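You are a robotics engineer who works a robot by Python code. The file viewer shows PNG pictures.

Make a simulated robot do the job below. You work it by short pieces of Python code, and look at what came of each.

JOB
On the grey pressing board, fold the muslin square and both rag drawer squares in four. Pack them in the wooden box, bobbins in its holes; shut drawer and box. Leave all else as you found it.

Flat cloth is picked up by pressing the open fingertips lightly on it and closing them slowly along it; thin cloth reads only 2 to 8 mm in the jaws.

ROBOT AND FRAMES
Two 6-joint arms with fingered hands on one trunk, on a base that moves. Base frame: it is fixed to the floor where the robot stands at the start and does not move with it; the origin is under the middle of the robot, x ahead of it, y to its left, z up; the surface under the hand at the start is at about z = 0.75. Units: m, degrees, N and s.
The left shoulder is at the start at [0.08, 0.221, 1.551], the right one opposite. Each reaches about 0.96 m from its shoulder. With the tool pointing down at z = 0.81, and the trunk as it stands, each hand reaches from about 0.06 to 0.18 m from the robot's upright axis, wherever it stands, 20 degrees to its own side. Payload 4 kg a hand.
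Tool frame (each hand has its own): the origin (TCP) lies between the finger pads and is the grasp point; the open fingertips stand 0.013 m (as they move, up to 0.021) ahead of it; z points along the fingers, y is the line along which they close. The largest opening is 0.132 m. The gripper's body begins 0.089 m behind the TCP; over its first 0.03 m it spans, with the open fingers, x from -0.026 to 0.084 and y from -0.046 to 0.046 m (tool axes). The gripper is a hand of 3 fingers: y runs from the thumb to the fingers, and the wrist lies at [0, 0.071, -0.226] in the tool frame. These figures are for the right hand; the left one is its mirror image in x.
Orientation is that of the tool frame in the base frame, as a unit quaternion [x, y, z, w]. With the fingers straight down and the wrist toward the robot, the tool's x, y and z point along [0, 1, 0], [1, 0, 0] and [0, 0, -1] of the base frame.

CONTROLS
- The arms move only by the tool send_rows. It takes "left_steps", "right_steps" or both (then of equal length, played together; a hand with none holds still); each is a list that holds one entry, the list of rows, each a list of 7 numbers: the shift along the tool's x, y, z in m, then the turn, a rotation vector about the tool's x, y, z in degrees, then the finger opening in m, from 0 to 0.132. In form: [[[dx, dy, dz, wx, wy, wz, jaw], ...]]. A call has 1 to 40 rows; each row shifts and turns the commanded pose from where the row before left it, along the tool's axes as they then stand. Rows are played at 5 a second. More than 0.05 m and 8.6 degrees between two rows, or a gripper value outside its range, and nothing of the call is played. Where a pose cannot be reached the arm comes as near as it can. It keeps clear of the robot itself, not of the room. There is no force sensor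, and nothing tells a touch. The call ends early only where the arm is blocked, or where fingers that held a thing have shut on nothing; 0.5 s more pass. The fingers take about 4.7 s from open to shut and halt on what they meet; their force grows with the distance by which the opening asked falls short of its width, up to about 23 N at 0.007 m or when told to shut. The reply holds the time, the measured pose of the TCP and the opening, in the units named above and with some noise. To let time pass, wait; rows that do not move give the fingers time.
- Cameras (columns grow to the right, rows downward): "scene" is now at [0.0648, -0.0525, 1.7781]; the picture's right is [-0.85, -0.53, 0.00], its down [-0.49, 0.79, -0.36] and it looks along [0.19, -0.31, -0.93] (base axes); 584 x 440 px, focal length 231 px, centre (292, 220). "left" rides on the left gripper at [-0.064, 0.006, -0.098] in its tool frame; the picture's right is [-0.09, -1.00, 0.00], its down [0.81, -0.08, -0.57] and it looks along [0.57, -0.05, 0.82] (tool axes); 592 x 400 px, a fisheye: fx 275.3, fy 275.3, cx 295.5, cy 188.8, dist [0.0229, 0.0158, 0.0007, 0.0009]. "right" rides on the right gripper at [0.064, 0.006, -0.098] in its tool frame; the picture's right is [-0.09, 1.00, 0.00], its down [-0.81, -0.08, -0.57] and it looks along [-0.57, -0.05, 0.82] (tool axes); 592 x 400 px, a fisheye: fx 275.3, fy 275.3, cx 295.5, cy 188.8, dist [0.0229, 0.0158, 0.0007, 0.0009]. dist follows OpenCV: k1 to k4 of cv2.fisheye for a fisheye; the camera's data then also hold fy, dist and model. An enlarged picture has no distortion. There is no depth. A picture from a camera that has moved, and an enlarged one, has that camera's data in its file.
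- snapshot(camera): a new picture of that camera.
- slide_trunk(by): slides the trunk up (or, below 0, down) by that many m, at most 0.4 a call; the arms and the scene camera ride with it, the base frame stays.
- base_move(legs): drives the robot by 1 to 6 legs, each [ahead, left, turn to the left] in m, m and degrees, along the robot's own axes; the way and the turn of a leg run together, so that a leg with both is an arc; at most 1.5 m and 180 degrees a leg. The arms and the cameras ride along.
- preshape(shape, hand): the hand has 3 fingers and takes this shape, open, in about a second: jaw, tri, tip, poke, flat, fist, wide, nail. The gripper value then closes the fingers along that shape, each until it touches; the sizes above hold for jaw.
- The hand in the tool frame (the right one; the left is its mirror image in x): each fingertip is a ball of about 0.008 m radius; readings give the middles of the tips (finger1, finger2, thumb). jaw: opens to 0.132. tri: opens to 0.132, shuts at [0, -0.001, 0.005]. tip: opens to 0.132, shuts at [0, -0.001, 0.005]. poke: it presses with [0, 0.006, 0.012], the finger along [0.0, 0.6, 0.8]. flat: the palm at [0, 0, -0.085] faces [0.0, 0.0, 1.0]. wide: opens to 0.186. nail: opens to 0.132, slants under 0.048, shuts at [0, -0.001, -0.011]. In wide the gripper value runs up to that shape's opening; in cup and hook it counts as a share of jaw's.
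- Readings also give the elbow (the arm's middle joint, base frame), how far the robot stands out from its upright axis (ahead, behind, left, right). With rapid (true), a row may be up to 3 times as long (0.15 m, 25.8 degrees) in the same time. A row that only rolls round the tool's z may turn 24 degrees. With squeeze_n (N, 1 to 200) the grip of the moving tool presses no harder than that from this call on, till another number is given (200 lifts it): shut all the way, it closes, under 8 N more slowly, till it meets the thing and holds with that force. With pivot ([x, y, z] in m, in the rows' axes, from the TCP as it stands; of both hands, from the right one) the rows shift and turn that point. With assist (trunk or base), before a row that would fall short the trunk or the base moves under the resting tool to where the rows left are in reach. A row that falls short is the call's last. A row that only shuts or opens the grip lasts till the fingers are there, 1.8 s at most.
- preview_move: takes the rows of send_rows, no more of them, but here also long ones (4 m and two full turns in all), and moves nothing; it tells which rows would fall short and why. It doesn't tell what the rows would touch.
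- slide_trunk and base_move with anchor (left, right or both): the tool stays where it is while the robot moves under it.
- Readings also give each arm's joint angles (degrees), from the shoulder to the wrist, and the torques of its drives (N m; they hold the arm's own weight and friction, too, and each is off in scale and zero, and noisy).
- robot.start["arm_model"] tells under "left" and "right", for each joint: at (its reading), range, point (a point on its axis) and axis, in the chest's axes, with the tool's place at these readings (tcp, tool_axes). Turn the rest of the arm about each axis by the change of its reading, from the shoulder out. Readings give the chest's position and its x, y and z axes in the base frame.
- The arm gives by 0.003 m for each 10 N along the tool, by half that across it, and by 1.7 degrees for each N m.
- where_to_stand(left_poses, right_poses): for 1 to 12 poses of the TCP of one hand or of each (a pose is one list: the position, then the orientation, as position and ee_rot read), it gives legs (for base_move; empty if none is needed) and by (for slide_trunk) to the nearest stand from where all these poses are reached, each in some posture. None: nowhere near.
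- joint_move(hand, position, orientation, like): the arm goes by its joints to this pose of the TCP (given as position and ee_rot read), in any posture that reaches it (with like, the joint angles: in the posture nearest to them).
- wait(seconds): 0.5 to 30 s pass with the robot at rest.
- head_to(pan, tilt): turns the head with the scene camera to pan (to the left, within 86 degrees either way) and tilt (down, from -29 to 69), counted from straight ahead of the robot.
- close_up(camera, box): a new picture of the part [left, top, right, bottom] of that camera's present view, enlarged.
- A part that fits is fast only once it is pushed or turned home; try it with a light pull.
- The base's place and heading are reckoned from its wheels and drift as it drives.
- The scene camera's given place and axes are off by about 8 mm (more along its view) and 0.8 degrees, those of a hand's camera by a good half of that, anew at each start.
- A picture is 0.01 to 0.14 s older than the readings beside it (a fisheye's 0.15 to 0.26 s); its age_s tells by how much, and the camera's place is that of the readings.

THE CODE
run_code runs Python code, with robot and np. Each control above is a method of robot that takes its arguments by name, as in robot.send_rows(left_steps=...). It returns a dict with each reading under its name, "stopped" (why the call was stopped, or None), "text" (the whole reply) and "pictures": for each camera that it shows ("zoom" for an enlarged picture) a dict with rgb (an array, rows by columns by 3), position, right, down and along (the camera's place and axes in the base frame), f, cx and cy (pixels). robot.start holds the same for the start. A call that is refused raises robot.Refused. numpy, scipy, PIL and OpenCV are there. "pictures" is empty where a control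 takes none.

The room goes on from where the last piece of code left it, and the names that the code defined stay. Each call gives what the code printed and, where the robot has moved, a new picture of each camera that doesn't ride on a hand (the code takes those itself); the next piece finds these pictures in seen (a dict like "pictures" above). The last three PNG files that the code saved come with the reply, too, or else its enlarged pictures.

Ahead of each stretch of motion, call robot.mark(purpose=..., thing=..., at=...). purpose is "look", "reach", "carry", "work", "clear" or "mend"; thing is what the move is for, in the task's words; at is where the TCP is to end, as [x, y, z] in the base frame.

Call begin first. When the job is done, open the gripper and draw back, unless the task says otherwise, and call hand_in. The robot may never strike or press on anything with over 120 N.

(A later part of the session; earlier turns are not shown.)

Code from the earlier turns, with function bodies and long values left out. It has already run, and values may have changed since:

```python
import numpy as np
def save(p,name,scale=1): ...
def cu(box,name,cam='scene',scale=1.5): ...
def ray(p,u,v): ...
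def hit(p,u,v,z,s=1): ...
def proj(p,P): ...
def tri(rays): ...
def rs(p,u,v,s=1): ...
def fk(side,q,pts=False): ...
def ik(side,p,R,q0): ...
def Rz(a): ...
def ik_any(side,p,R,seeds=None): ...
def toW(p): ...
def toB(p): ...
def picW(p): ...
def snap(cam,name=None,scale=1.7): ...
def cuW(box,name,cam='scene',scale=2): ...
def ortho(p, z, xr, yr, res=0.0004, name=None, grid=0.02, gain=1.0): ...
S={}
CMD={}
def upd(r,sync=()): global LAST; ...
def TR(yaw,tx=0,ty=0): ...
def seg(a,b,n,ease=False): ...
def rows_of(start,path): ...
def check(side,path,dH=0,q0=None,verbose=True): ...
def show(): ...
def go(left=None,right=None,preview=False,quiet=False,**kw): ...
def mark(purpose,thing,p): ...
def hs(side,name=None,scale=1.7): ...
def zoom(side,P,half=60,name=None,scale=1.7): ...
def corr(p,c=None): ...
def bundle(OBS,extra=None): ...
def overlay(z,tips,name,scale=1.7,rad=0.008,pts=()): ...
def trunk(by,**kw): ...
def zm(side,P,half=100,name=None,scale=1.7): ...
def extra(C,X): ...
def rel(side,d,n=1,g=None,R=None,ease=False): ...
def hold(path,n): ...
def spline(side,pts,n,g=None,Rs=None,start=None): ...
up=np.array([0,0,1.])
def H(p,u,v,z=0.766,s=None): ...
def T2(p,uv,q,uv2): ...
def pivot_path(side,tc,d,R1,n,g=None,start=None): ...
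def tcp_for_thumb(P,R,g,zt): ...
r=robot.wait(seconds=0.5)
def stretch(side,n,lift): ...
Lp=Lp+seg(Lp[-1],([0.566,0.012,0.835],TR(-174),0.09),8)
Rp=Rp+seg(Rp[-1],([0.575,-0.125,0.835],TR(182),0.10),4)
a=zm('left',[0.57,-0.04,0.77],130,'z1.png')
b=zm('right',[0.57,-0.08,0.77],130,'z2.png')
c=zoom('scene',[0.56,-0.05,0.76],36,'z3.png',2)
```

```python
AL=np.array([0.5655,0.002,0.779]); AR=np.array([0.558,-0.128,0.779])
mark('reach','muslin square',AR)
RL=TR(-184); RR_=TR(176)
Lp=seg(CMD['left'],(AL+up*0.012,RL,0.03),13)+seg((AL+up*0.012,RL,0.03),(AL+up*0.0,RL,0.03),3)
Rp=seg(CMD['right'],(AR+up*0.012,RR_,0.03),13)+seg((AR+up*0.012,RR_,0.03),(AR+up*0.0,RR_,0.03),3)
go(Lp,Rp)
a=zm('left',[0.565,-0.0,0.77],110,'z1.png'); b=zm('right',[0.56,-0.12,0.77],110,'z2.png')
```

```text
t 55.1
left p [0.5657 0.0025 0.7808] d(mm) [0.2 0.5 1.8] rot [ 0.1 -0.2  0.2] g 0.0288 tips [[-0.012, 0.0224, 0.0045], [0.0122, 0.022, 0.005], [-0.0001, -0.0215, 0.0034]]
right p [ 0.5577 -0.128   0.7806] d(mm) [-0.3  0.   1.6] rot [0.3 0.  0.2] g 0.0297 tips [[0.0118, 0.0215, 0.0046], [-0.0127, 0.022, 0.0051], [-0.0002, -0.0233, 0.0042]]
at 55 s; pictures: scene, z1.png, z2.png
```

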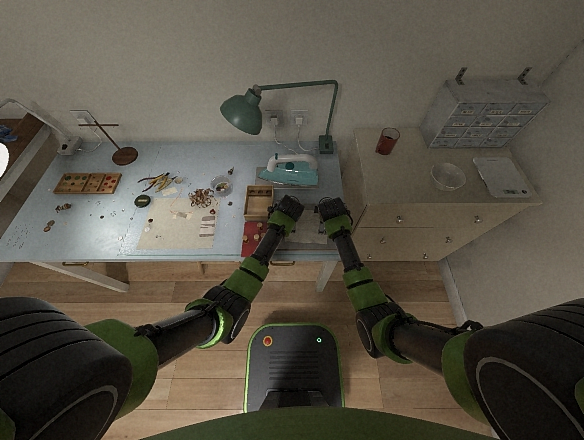

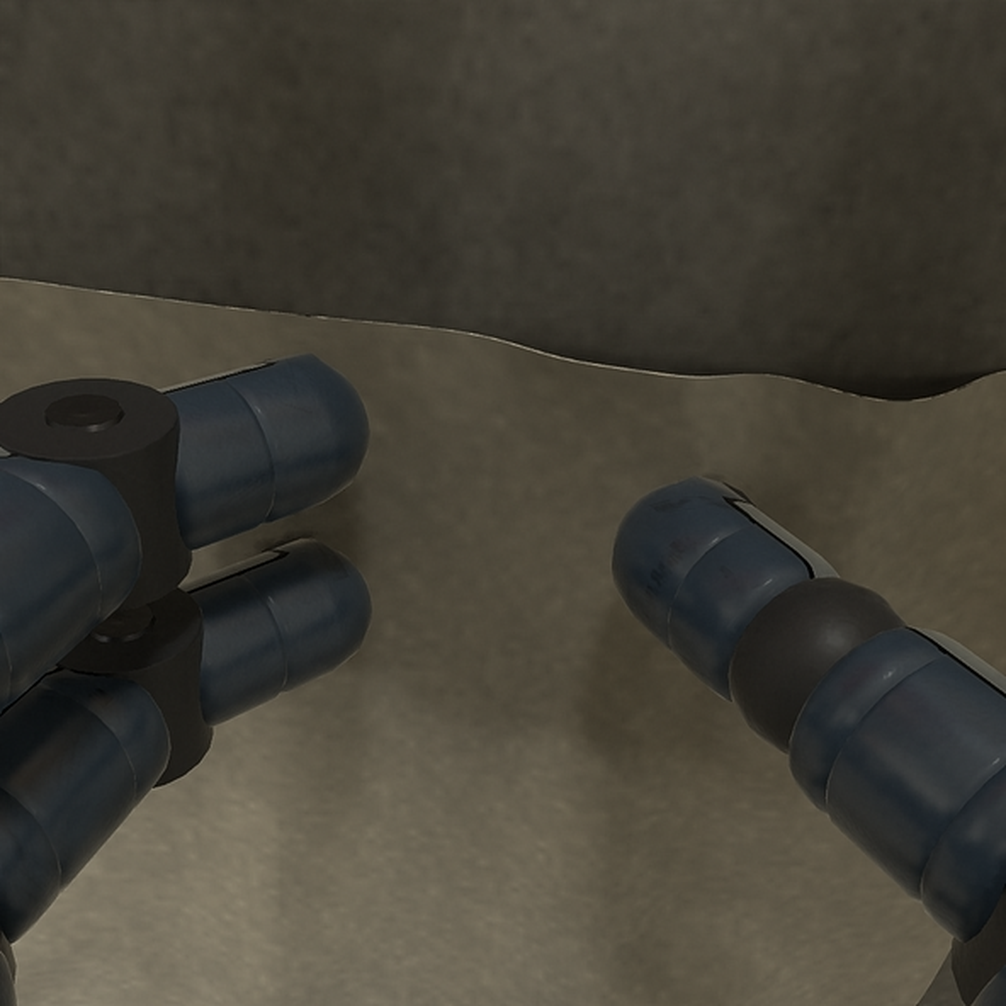

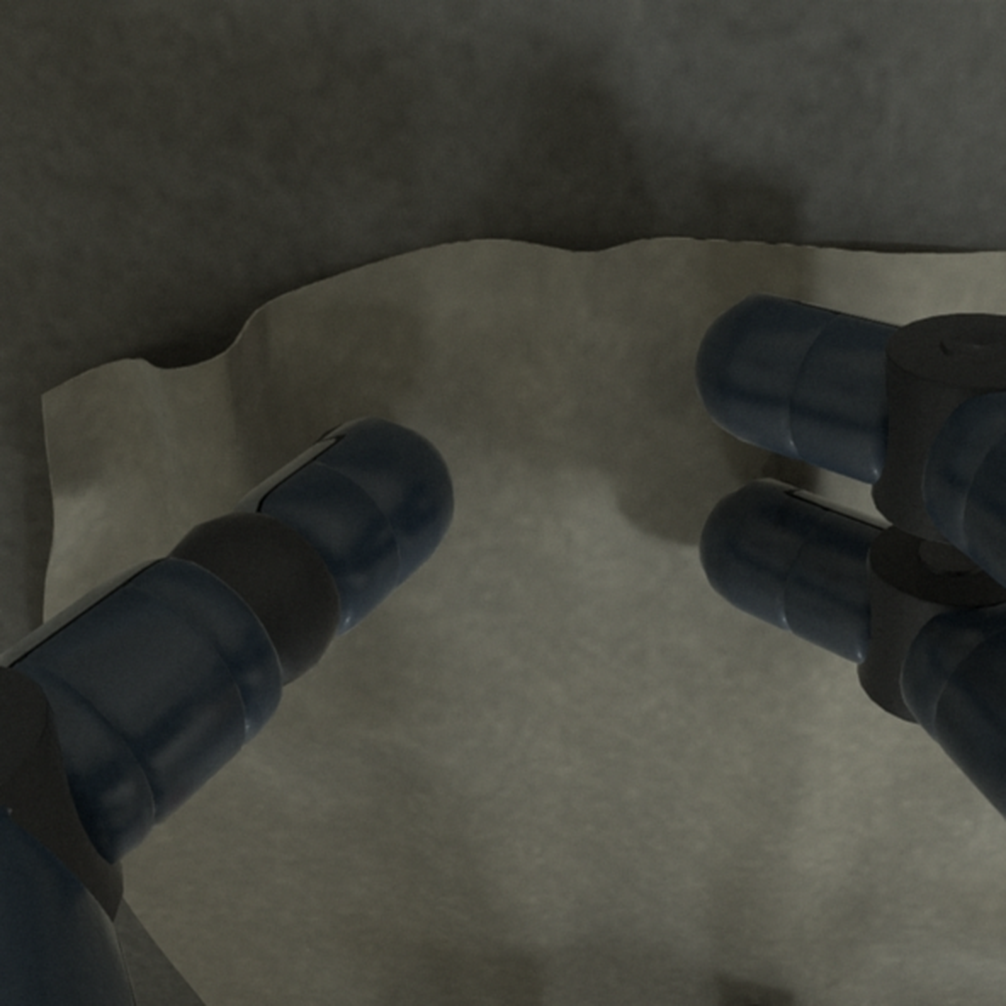

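```python
mark('work','muslin square',AR+[0.02,0,0.07])
go(hold(rel('left',[0,0,-0.001],8,g=0.0),2),hold(rel('right',[0,0,-0.001],8,g=0.0),2))
if S['left']['g']>0.002 and S['right']['g']>0.002:
    go(rel('left',[0.018,-0.0015,0.069],8,ease=True),rel('right',[0.018,-0.0015,0.069],8,ease=True))
a=zm('left',[0.575,-0.02,0.795],130,'z1.png'); b=zm('right',[0.57,-0.10,0.795],130,'z2.png'); c=zoom('scene',[0.56,-0.05,0.76],36,'z3.png',2)
```

```text
t 58.4
left p [0.5656 0.0023 0.7788] d(mm) [0.1 0.3 0.8] rot [0.2 0.  0.2] g 0.0045 tips [[-0.0118, 0.0069, 0.0035], [0.0122, 0.0028, 0.0027], [-0.0003, -0.0037, -0.0002]]
right p [ 0.5578 -0.1276  0.778 ] d(mm) [-0.2  0.4 -0. ] rot [0.3 0.  0.1] g 0.0067 tips [[0.0123, 0.006, 0.0031], [-0.0121, 0.0044, 0.0032], [0.0001, -0.0041, 0.0003]]
t 60.5
left p [0.5839 0.0013 0.846 ] d(mm) [ 0.4  0.8 -1. ] rot [0.2 0.  0.2] g 0.0039 tips [[-0.0118, 0.0069, 0.0035], [0.0122, 0.0021, 0.0019], [-0.0003, -0.0037, -0.0002]]
right p [ 0.576  -0.1288  0.8456] d(mm) [-0.   0.7 -1.4] rot [0.3 0.  0.1] g 0.0067 tips [[0.0123, 0.006, 0.0031], [-0.0121, 0.0044, 0.0032], [0.0001, -0.0041, 0.0003]]
at 61 s; pictures: scene, z1.png, z2.png, z3.png
```

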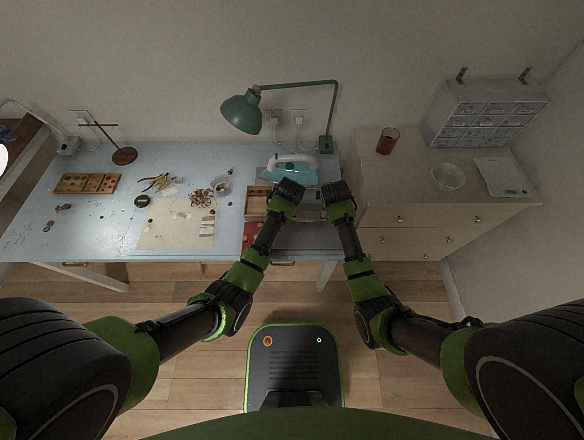

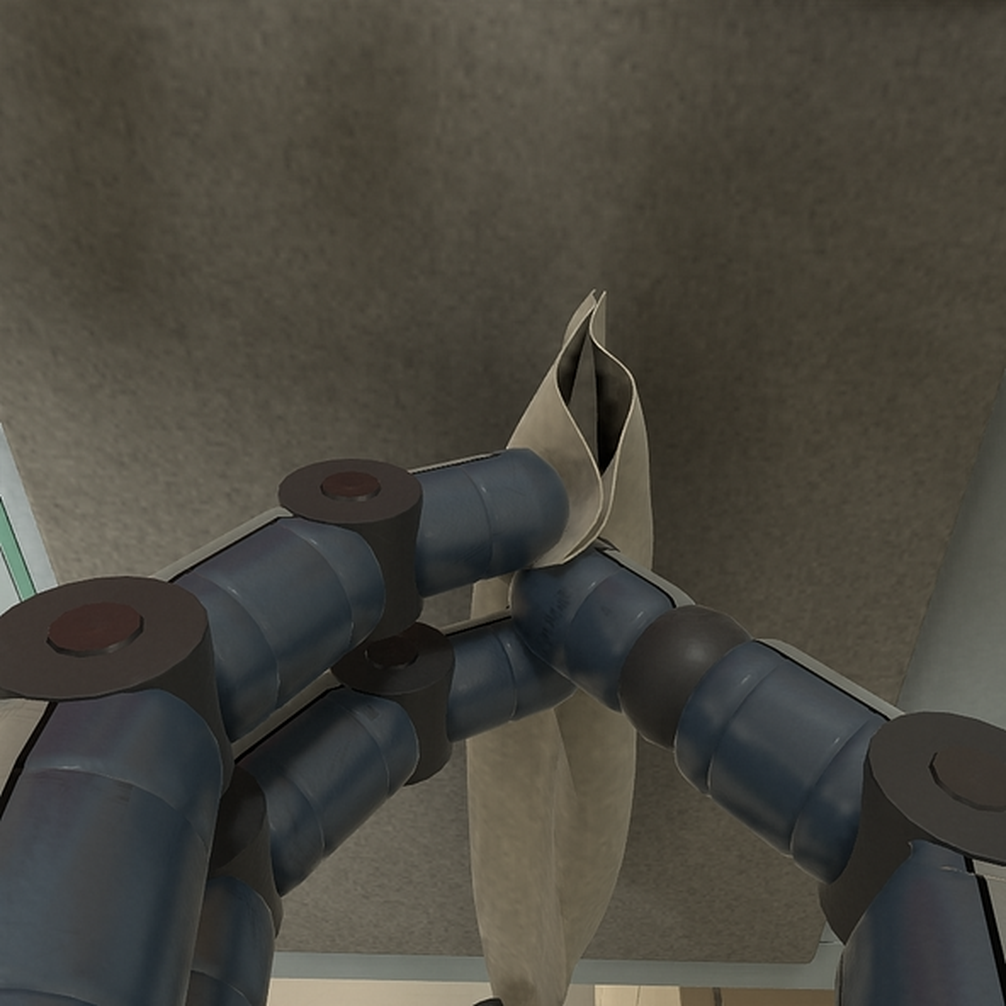

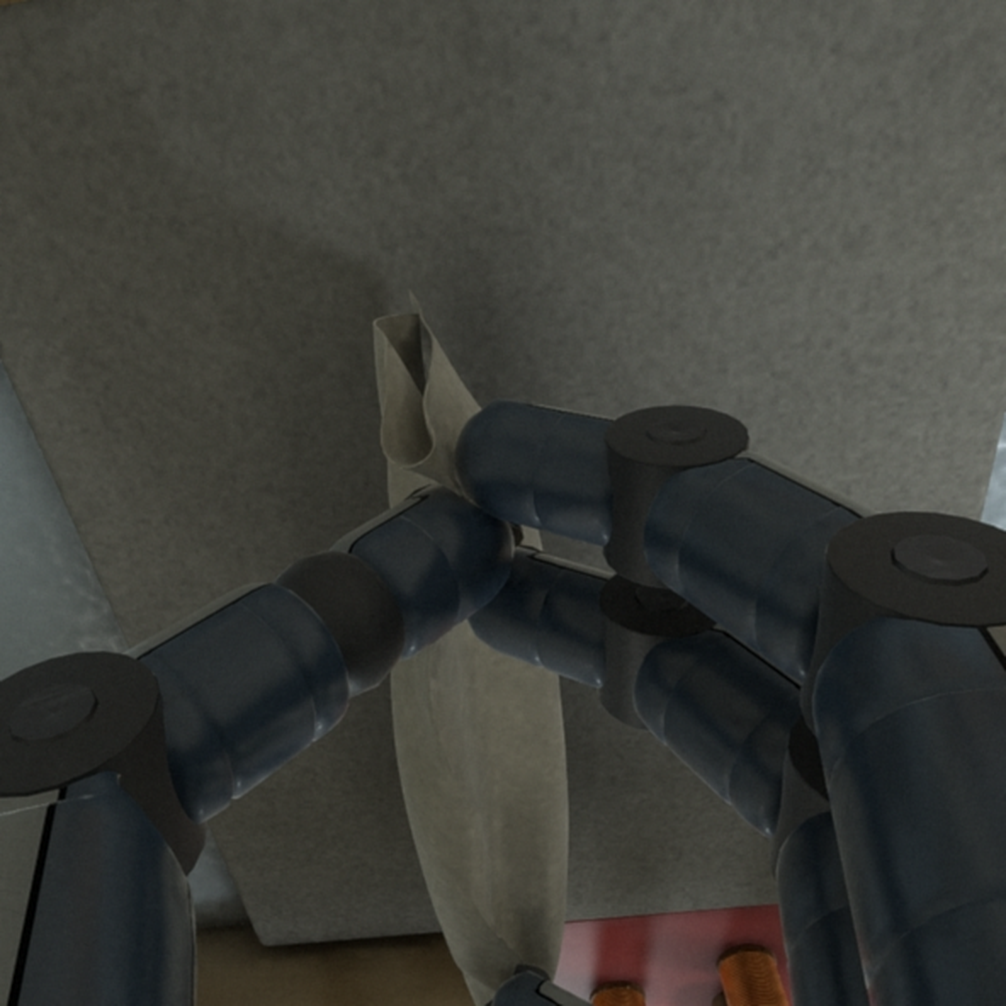

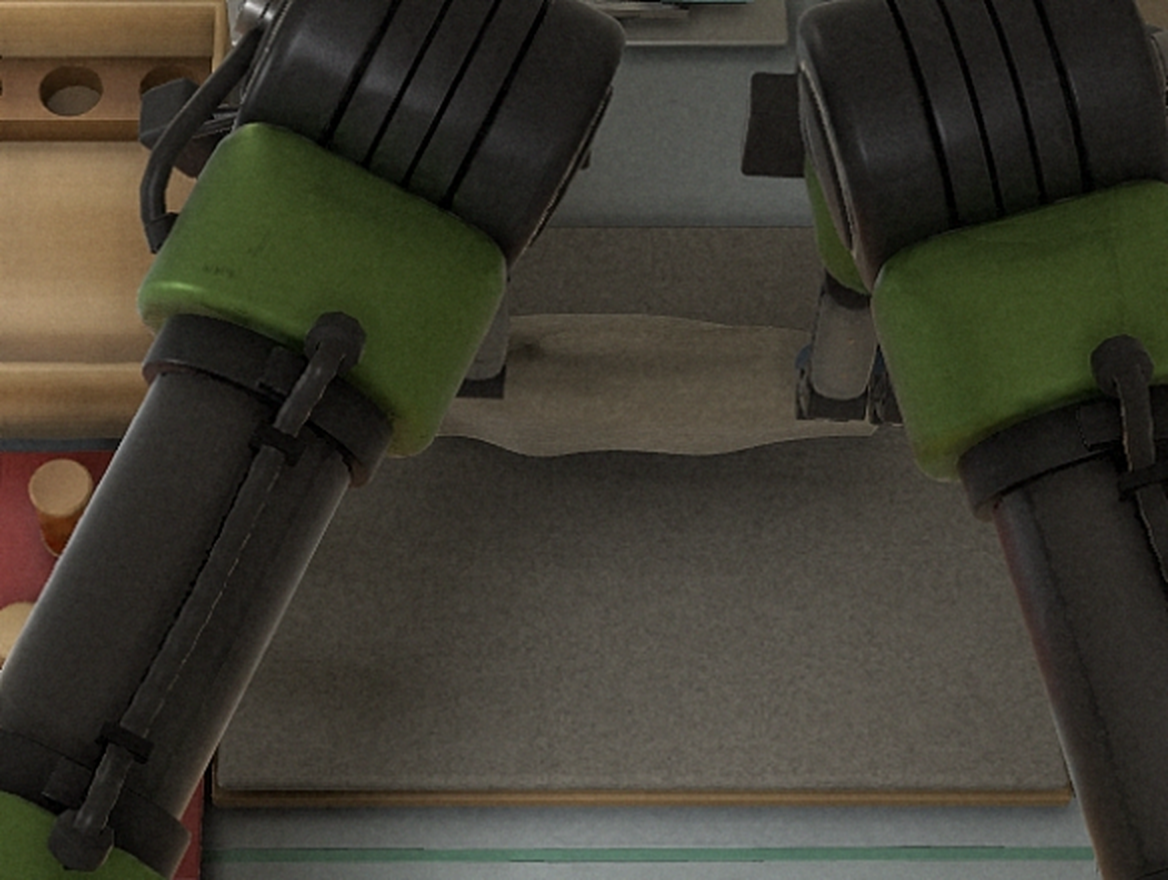

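```python
for z in (0.765,0.77,0.775,0.78): print(z,H(a,598,291,z),H(b,411,290,z),H(b,374,321,z),'mid',H(c,540,455,z),H(c,870,435,z))
print(T2(b,(411,290),c,(876,434)))
```

```text
0.765 [0.5905 0.0213 0.765 ] [ 0.5856 -0.1412  0.765 ] [ 0.5942 -0.1362  0.765 ] mid [ 0.581  -0.0308  0.765 ] [ 0.5875 -0.1441  0.765 ]
0.77 [0.5903 0.0226 0.77  ] [ 0.5851 -0.1426  0.77  ] [ 0.5936 -0.1378  0.77  ] mid [ 0.5783 -0.0306  0.77  ] [ 0.5847 -0.1432  0.77  ]
0.775 [0.5901 0.0239 0.775 ] [ 0.5847 -0.144   0.775 ] [ 0.5929 -0.1393  0.775 ] mid [ 0.5756 -0.0304  0.775 ] [ 0.582  -0.1424  0.775 ]
0.78 [0.5899 0.0251 0.78  ] [ 0.5843 -0.1455  0.78  ] [ 0.5922 -0.1409  0.78  ] mid [ 0.5729 -0.0302  0.78  ] [ 0.5793 -0.1415  0.78  ]
(array([ 0.5842, -0.1442,  0.773 ]), 0.9)
at 61 s; pictures: none, as the robot has not moved
```

```python
def lay(side,end,R1,n=13,prof=((0.17,0.88),(0.45,0.70),(0.72,0.42),(0.92,0.13))):
    c=CMD[side]; e=np.array(end,float); d=e-c[0]
    pts=[np.r_[c[0][:2]+d[:2]*u,e[2]-d[2]*h] for u,h in prof]+[e]
    return spline(side,pts,n,Rs=R1)
EL=[0.495,0.003,0.784]; ER=[0.493,-0.1275,0.784]
mark('work','muslin square',ER)
Lp=lay('left',EL,TR(-181,0,-15)); Rp=lay('right',ER,TR(179,0,-15))
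check('left',Lp);check('right',Rp)
go(Lp,Rp)
a=zm('left',[0.53,-0.02,0.77],130,'z1.png'); b=zm('right',[0.53,-0.10,0.77],130,'z2.png'); c=zoom('scene',[0.56,-0.05,0.76],36,'z3.png',2)
```

```text
left ik err 0.0000 min [ -37.   -4.    0.   86.  -40.  -62. -154.] max [ -27.   14.    0.   94.  -17.  -48. -128.] end [ -37.   -4.    0.   93.  -40.  -48. -128.]
right ik err 0.0000 min [ -19.  -12.    0.   96.  -26.  -63. -161.] max [ -14.    6.    0.  102.  -13.  -39. -147.] end [ -19.  -12.    0.  101.  -26.  -39. -147.]
t 64.5
left p [0.4948 0.0035 0.7838] d(mm) [-0.2  0.5 -0.2] rot [-0.1 -0.   0. ] g 0.0039 tips [[-0.0118, 0.0069, 0.0035], [0.0122, 0.0021, 0.0019], [-0.0003, -0.0037, -0.0002]]
right p [ 0.493  -0.1268  0.7822] d(mm) [ 0.   0.7 -1.8] rot [ 0.3  0.1 -0.1] g 0.0067 tips [[0.0119, 0.006, 0.0026], [-0.0121, 0.0044, 0.0032], [0.0001, -0.0041, 0.0003]]
at 65 s; pictures: scene, z1.png, z2.png, z3.png
```

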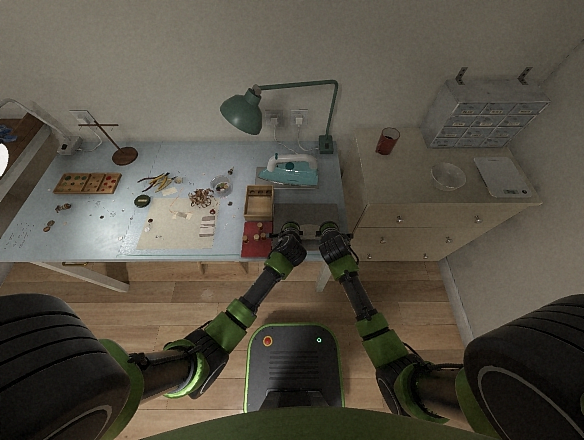

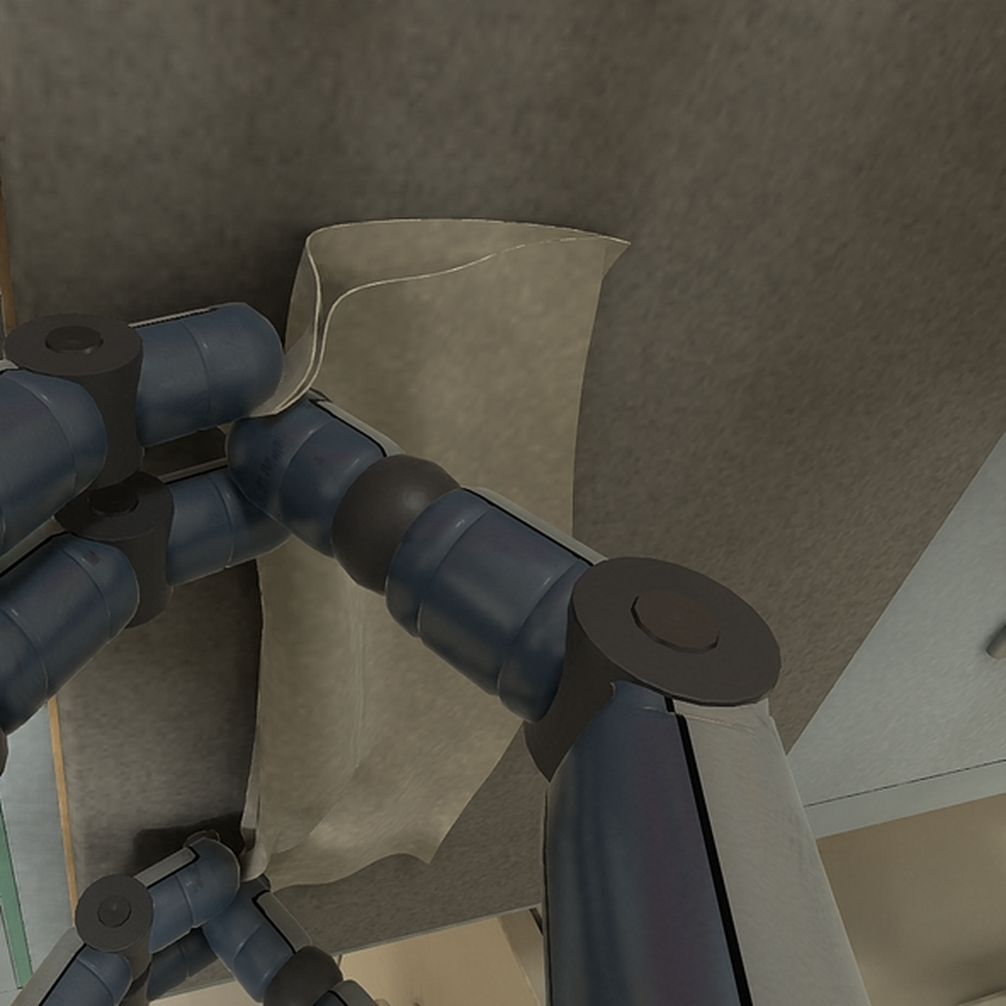

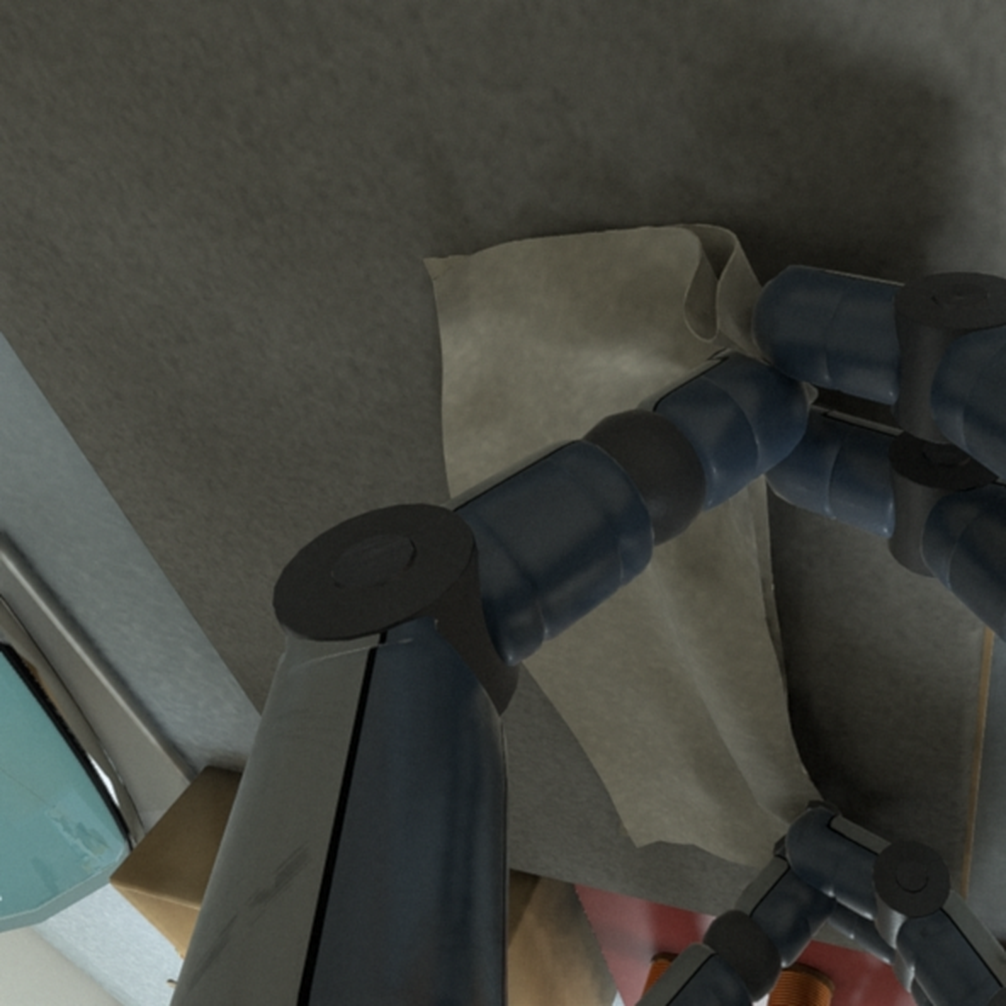

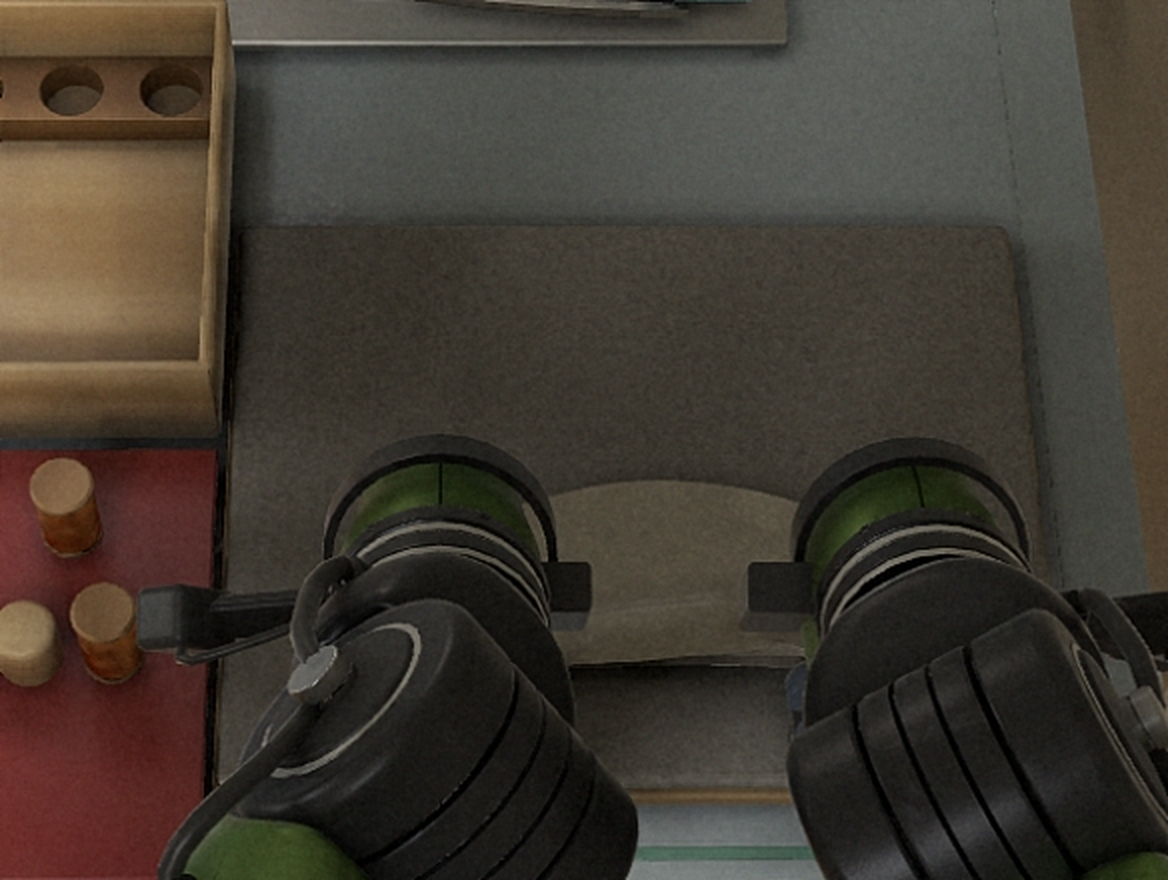

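```python
mark('clear','muslin square',[0.47,-0.14,0.83])
def release(side,d,R1,g=0.034,push=0.014,zup=0.04):
    d=np.array(d,float); c=CMD[side]
    p=seg(c,(c[0]+d*g/2+up*0.003,R1,g),6)
    p+=seg(p[-1],(p[-1][0]+d*push+up*0.001,R1,g+0.006),3)
    return p
Lp=release('left',[-1,0,0],TR(-181)); Rp=release('right',[-1,0,0],TR(179))
Lp+=seg(Lp[-1],([0.47,0.003,0.825],TR(-175),0.04),4); Rp+=seg(Rp[-1],([0.47,-0.15,0.825],TR(176),0.04),4)
go(Lp,Rp)
a=zm('left',[0.52,-0.04,0.77],120,'z1.png'); b=zm('right',[0.52,-0.08,0.77],120,'z2.png'); c=zoom('scene',[0.56,-0.05,0.76],36,'z3.png',2)
```

```text
t 67.7
left p [0.4695 0.0034 0.8237] d(mm) [-0.5  0.4 -1.3] rot [ 0.  -0.2  0.2] g 0.0389 tips [[-0.0116, 0.0279, 0.0057], [0.0121, 0.028, 0.0049], [-0.0002, -0.0292, 0.0044]]
right p [ 0.4695 -0.1494  0.8227] d(mm) [-0.5  0.6 -2.3] rot [ 0.3  0.  -0. ] g 0.0403 tips [[0.0119, 0.0275, 0.0053], [-0.0121, 0.0283, 0.0053], [-0.0006, -0.0292, 0.0034]]
at 68 s; pictures: scene, z1.png, z2.png, z3.png
```

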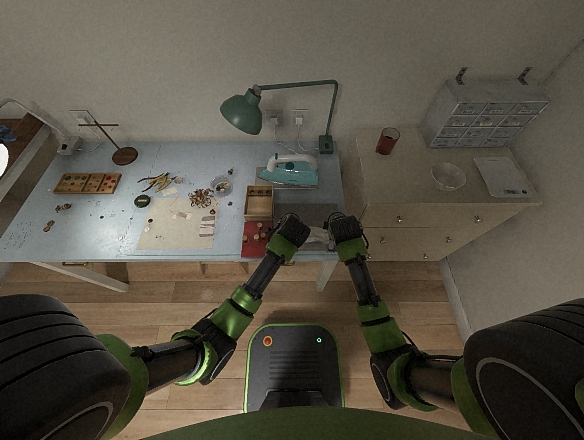

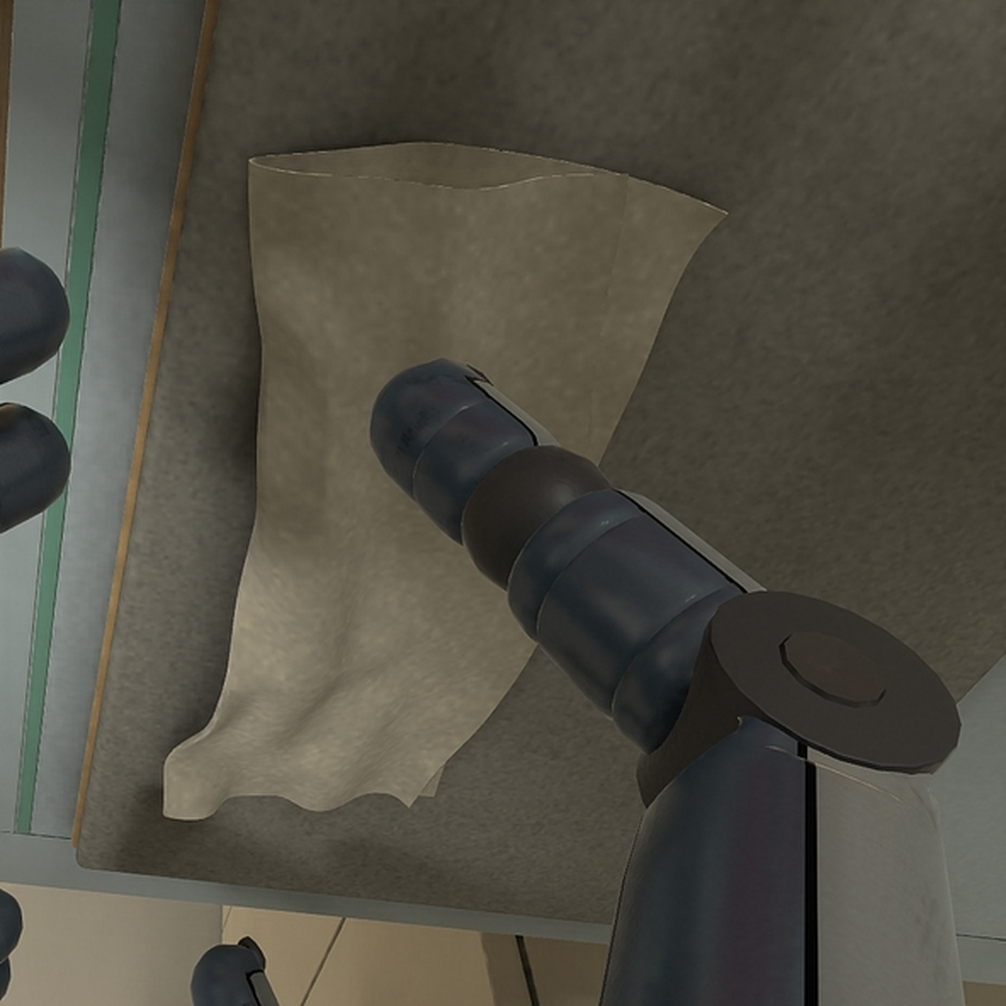

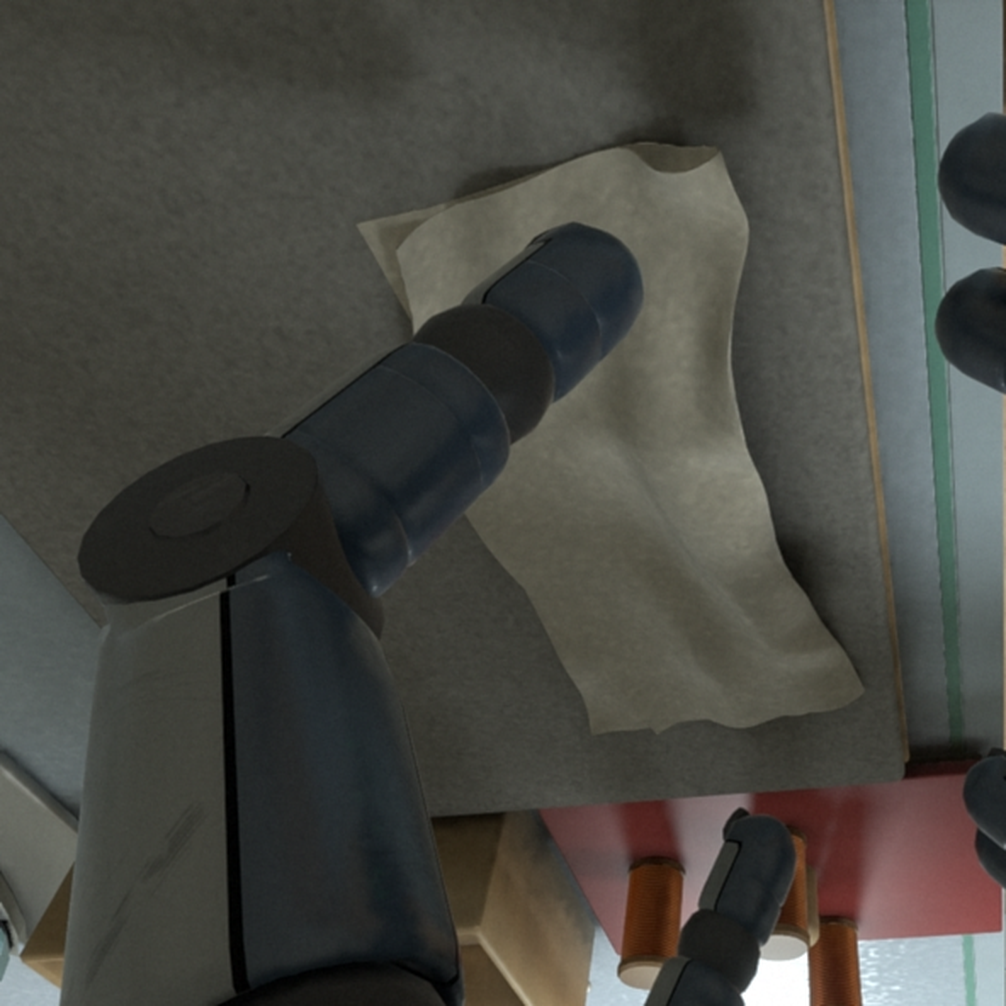

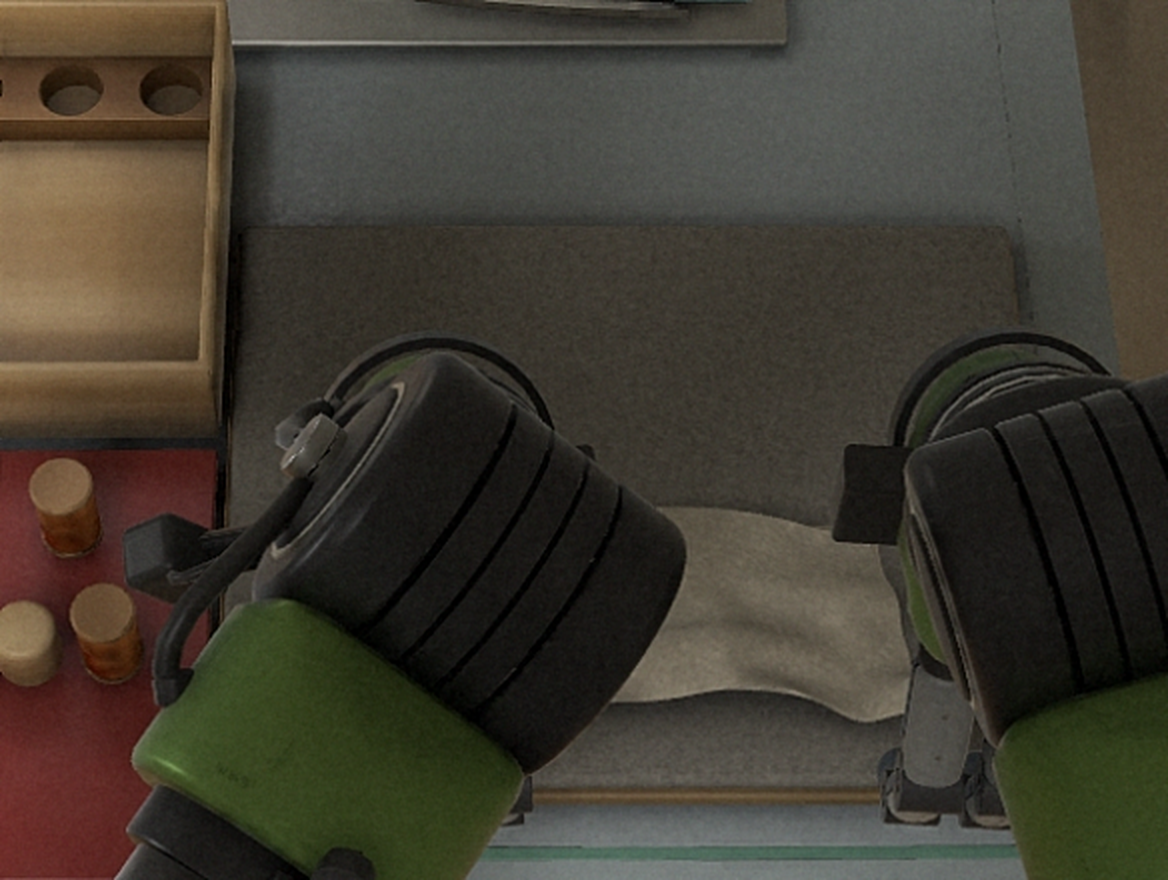

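```python
print('botL',T2(a,(728,213),b,(592,733)),'topL',T2(a,(627,175),b,(658,734)),'spineL',T2(a,(249,159),b,(864,691)))
print('botR',T2(a,(435,796),b,(357,223)),'topR',T2(a,(411,808),b,(398,250)),'spineR',T2(a,(165,815),b,(719,150)))
ortho(corr(a),0.769,(0.45,0.59),(-0.18,0.05),0.00025,'o1.png',grid=0.01,gain=1.5); ortho(corr(b),0.769,(0.45,0.59),(-0.18,0.05),0.00025,'o2.png',grid=0.01,gain=1.5)
```

```text
botL (array([0.5529, 0.0273, 0.7686]), 0.4) topL (array([0.5333, 0.0304, 0.7688]), 0.7) spineL (array([0.4712, 0.0212, 0.7674]), 1.0)
botR (array([ 0.554 , -0.143 ,  0.7663]), 0.1) topR (array([ 0.5448, -0.1395,  0.7734]), 0.3) spineR (array([ 0.4806, -0.1506,  0.776 ]), 0.2)
at 68 s; pictures: o1.png, o2.png
```

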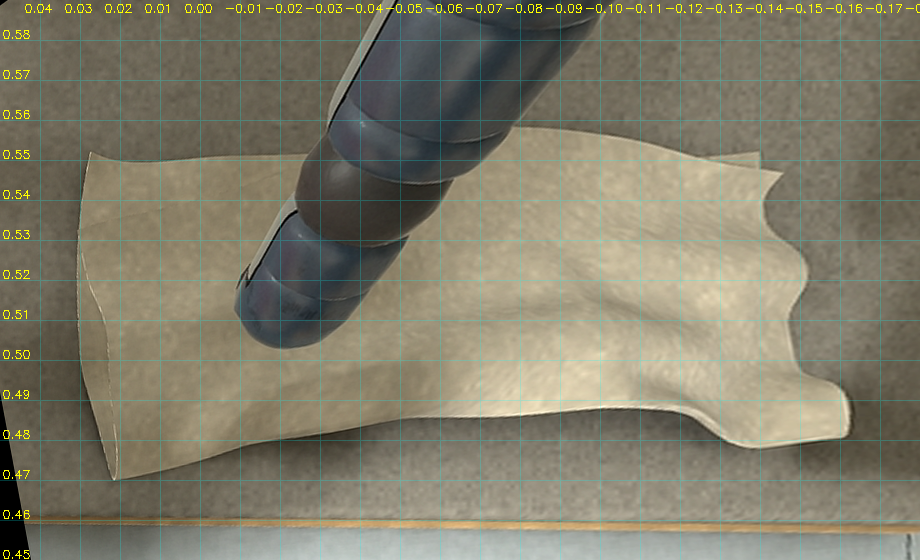

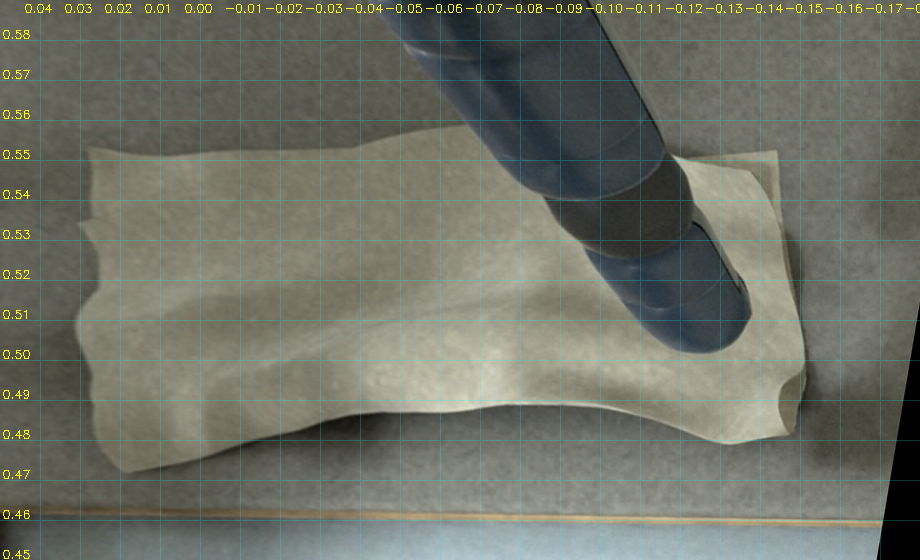

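```python
R6=TR(-178,0,6); g=0.04; tcx=np.array([0,-(g/2+0.0095),0.0155])
def pose_tip(P,R,g,t): return (np.array(P,float)-R@t,R,g)
zc=0.7647   # height of the tip point when it presses lightly
A=pose_tip([0.505,0.010,zc],R6,g,tcx)
mark('mend','muslin square',A[0]+[0.017,0,0])
Lp=seg(CMD['left'],(A[0]+up*0.012,R6,g),3)+seg((A[0]+up*0.012,R6,g),A,3)
Lp+=seg(A,(A[0]+[0.017,0,0],R6,g),5)
go(Lp)
a=zm('left',[0.52,-0.02,0.77],120,'z1.png'); b=zm('right',[0.52,-0.08,0.77],120,'z2.png')
```

```text
t 70.3
left p [0.4944 0.0095 0.7837] d(mm) [0.1 0.5 0.5] rot [ 0.3 -0.3  0. ] g 0.0398 tips [[-0.0116, 0.0279, 0.0057], [0.0121, 0.028, 0.0049], [-0.0002, -0.0292, 0.0044]]
right p [ 0.4694 -0.1497  0.8229] d(mm) [-0.6  0.3 -2.1] rot [ 0.3  0.  -0. ] g 0.0403 tips [[0.0119, 0.0275, 0.0053], [-0.0121, 0.0283, 0.0053], [-0.0006, -0.0292, 0.0034]]
at 70 s; pictures: scene, z1.png, z2.png
```

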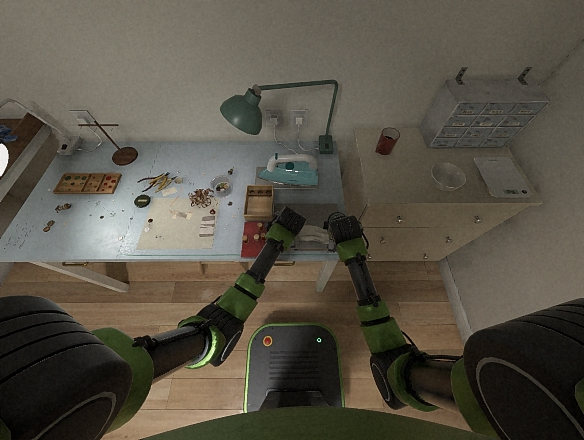

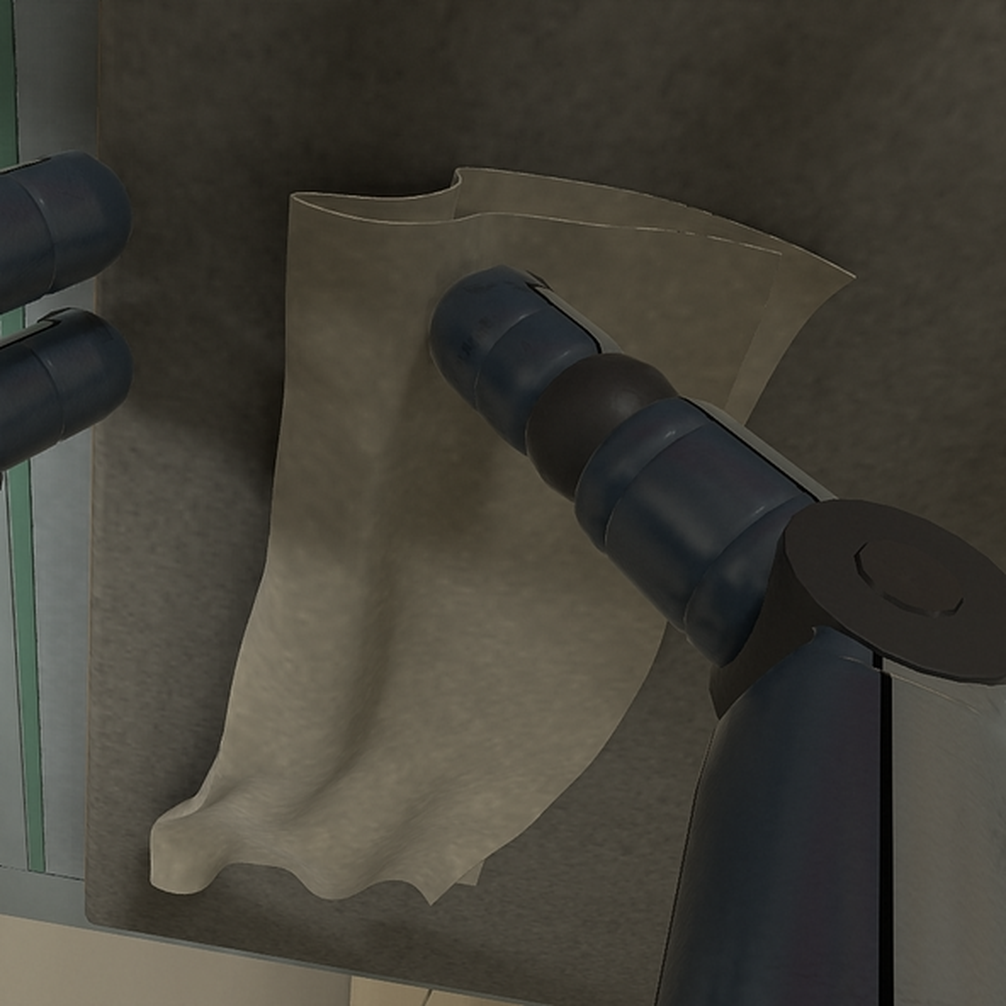

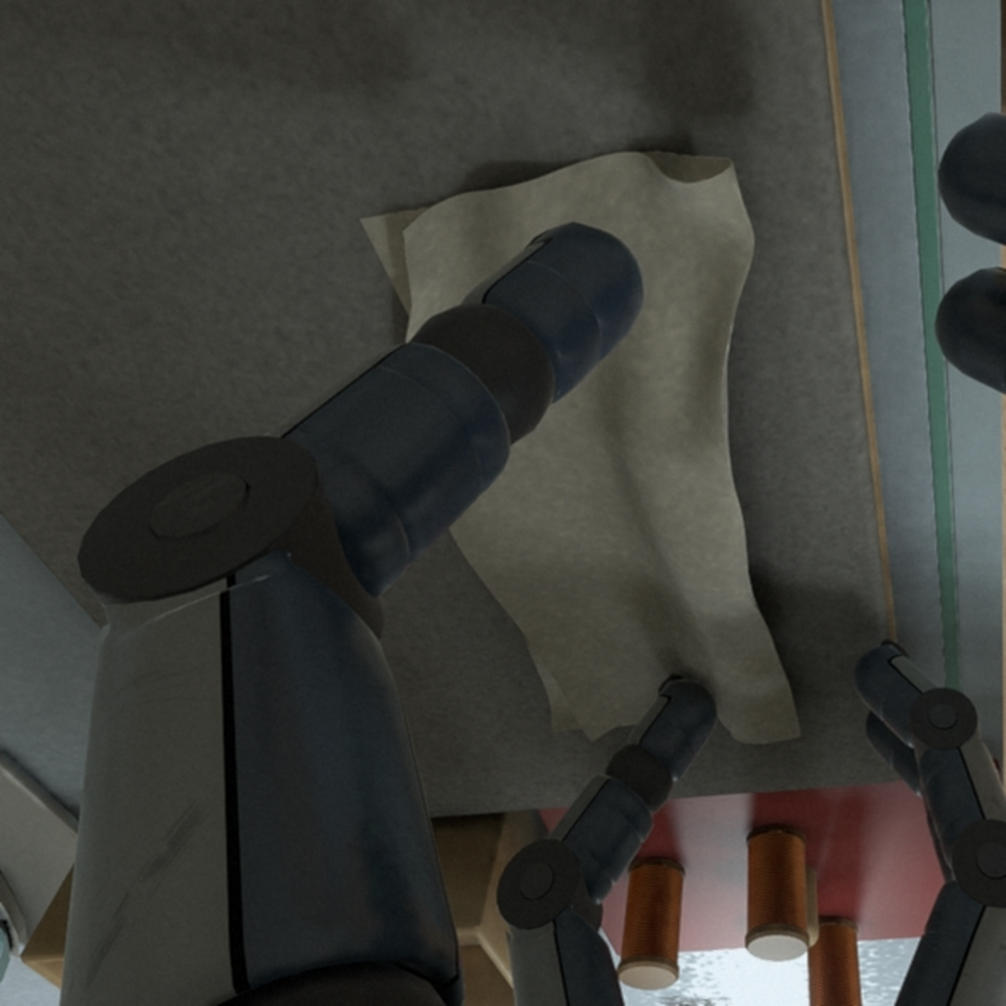

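```python
print('botL',T2(a,(855,276),b,(552,731)),'topL',T2(a,(781,254),b,(592,741)))
A=np.array([0.514,-0.059,0.779]); RL=TR(-90)
mark('reach','muslin square',A)
Lp=rel('left',[0,0,0.014],2); Lp+=spline('left',[[0.503,-0.02,0.815],A+up*0.034],11,g=0.036,Rs=RL,start=Lp[-1])
Rp=seg(CMD['right'],([0.44,-0.31,0.87],TR(160),0.04),7,True)
check('left',Lp+seg(Lp[-1],(A,RL,.03),2)+seg((A,RL,.03),([0.53,-0.085,0.86],RL,.03),3)+seg(([0.53,-0.085,0.86],RL,.03),([0.53,0.015,0.784],TR(-90,-15),.03),3)); check('right',Rp)
go(Lp,Rp)
a=zm('left',[0.52,-0.06,0.77],150,'z1.png'); b=zm('right',[0.52,-0.06,0.77],70,'z2.png')
ortho(corr(a),0.770,(0.45,0.59),(-0.18,0.05),0.00025,'o1.png',grid=0.01,gain=1.5)
```

```text
botL (array([0.5647, 0.024 , 0.7692]), 0.5) topL (array([0.553 , 0.0265, 0.772 ]), 0.7)
left ik err 0.0047 min [ -40.    6.    0.   50.  -38. -115. -145.] max [-25.  34.   0.  90. -19. -66. -53.] end [ -25.   18.    0.   72.  -23. -101.  -67.]
right ik err 0.0000 min [ -12.  -12.    0.  110.  -12.  -68. -172.] max [  12.   -9.    0.  120.   -5.  -63. -161.] end [  12.  -12.    0.  120.   -5.  -68. -172.]
t 73.5
left p [ 0.5138 -0.0589  0.8126] d(mm) [-0.2  0.1 -0.4] rot [ 0.4 -0.1  0.3] g 0.0361 tips [[-0.0124, 0.026, 0.0055], [0.0117, 0.026, 0.0048], [0.0003, -0.0279, 0.004]]
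right p [ 0.4394 -0.3102  0.867 ] d(mm) [-0.6 -0.2 -3. ] rot [ 0.1 -0.2  0.1] g 0.0403 tips [[0.0119, 0.0275, 0.0053], [-0.0121, 0.0283, 0.0053], [-0.0006, -0.0292, 0.0034]]
at 74 s; pictures: scene, z1.png, z2.png, o1.png
```

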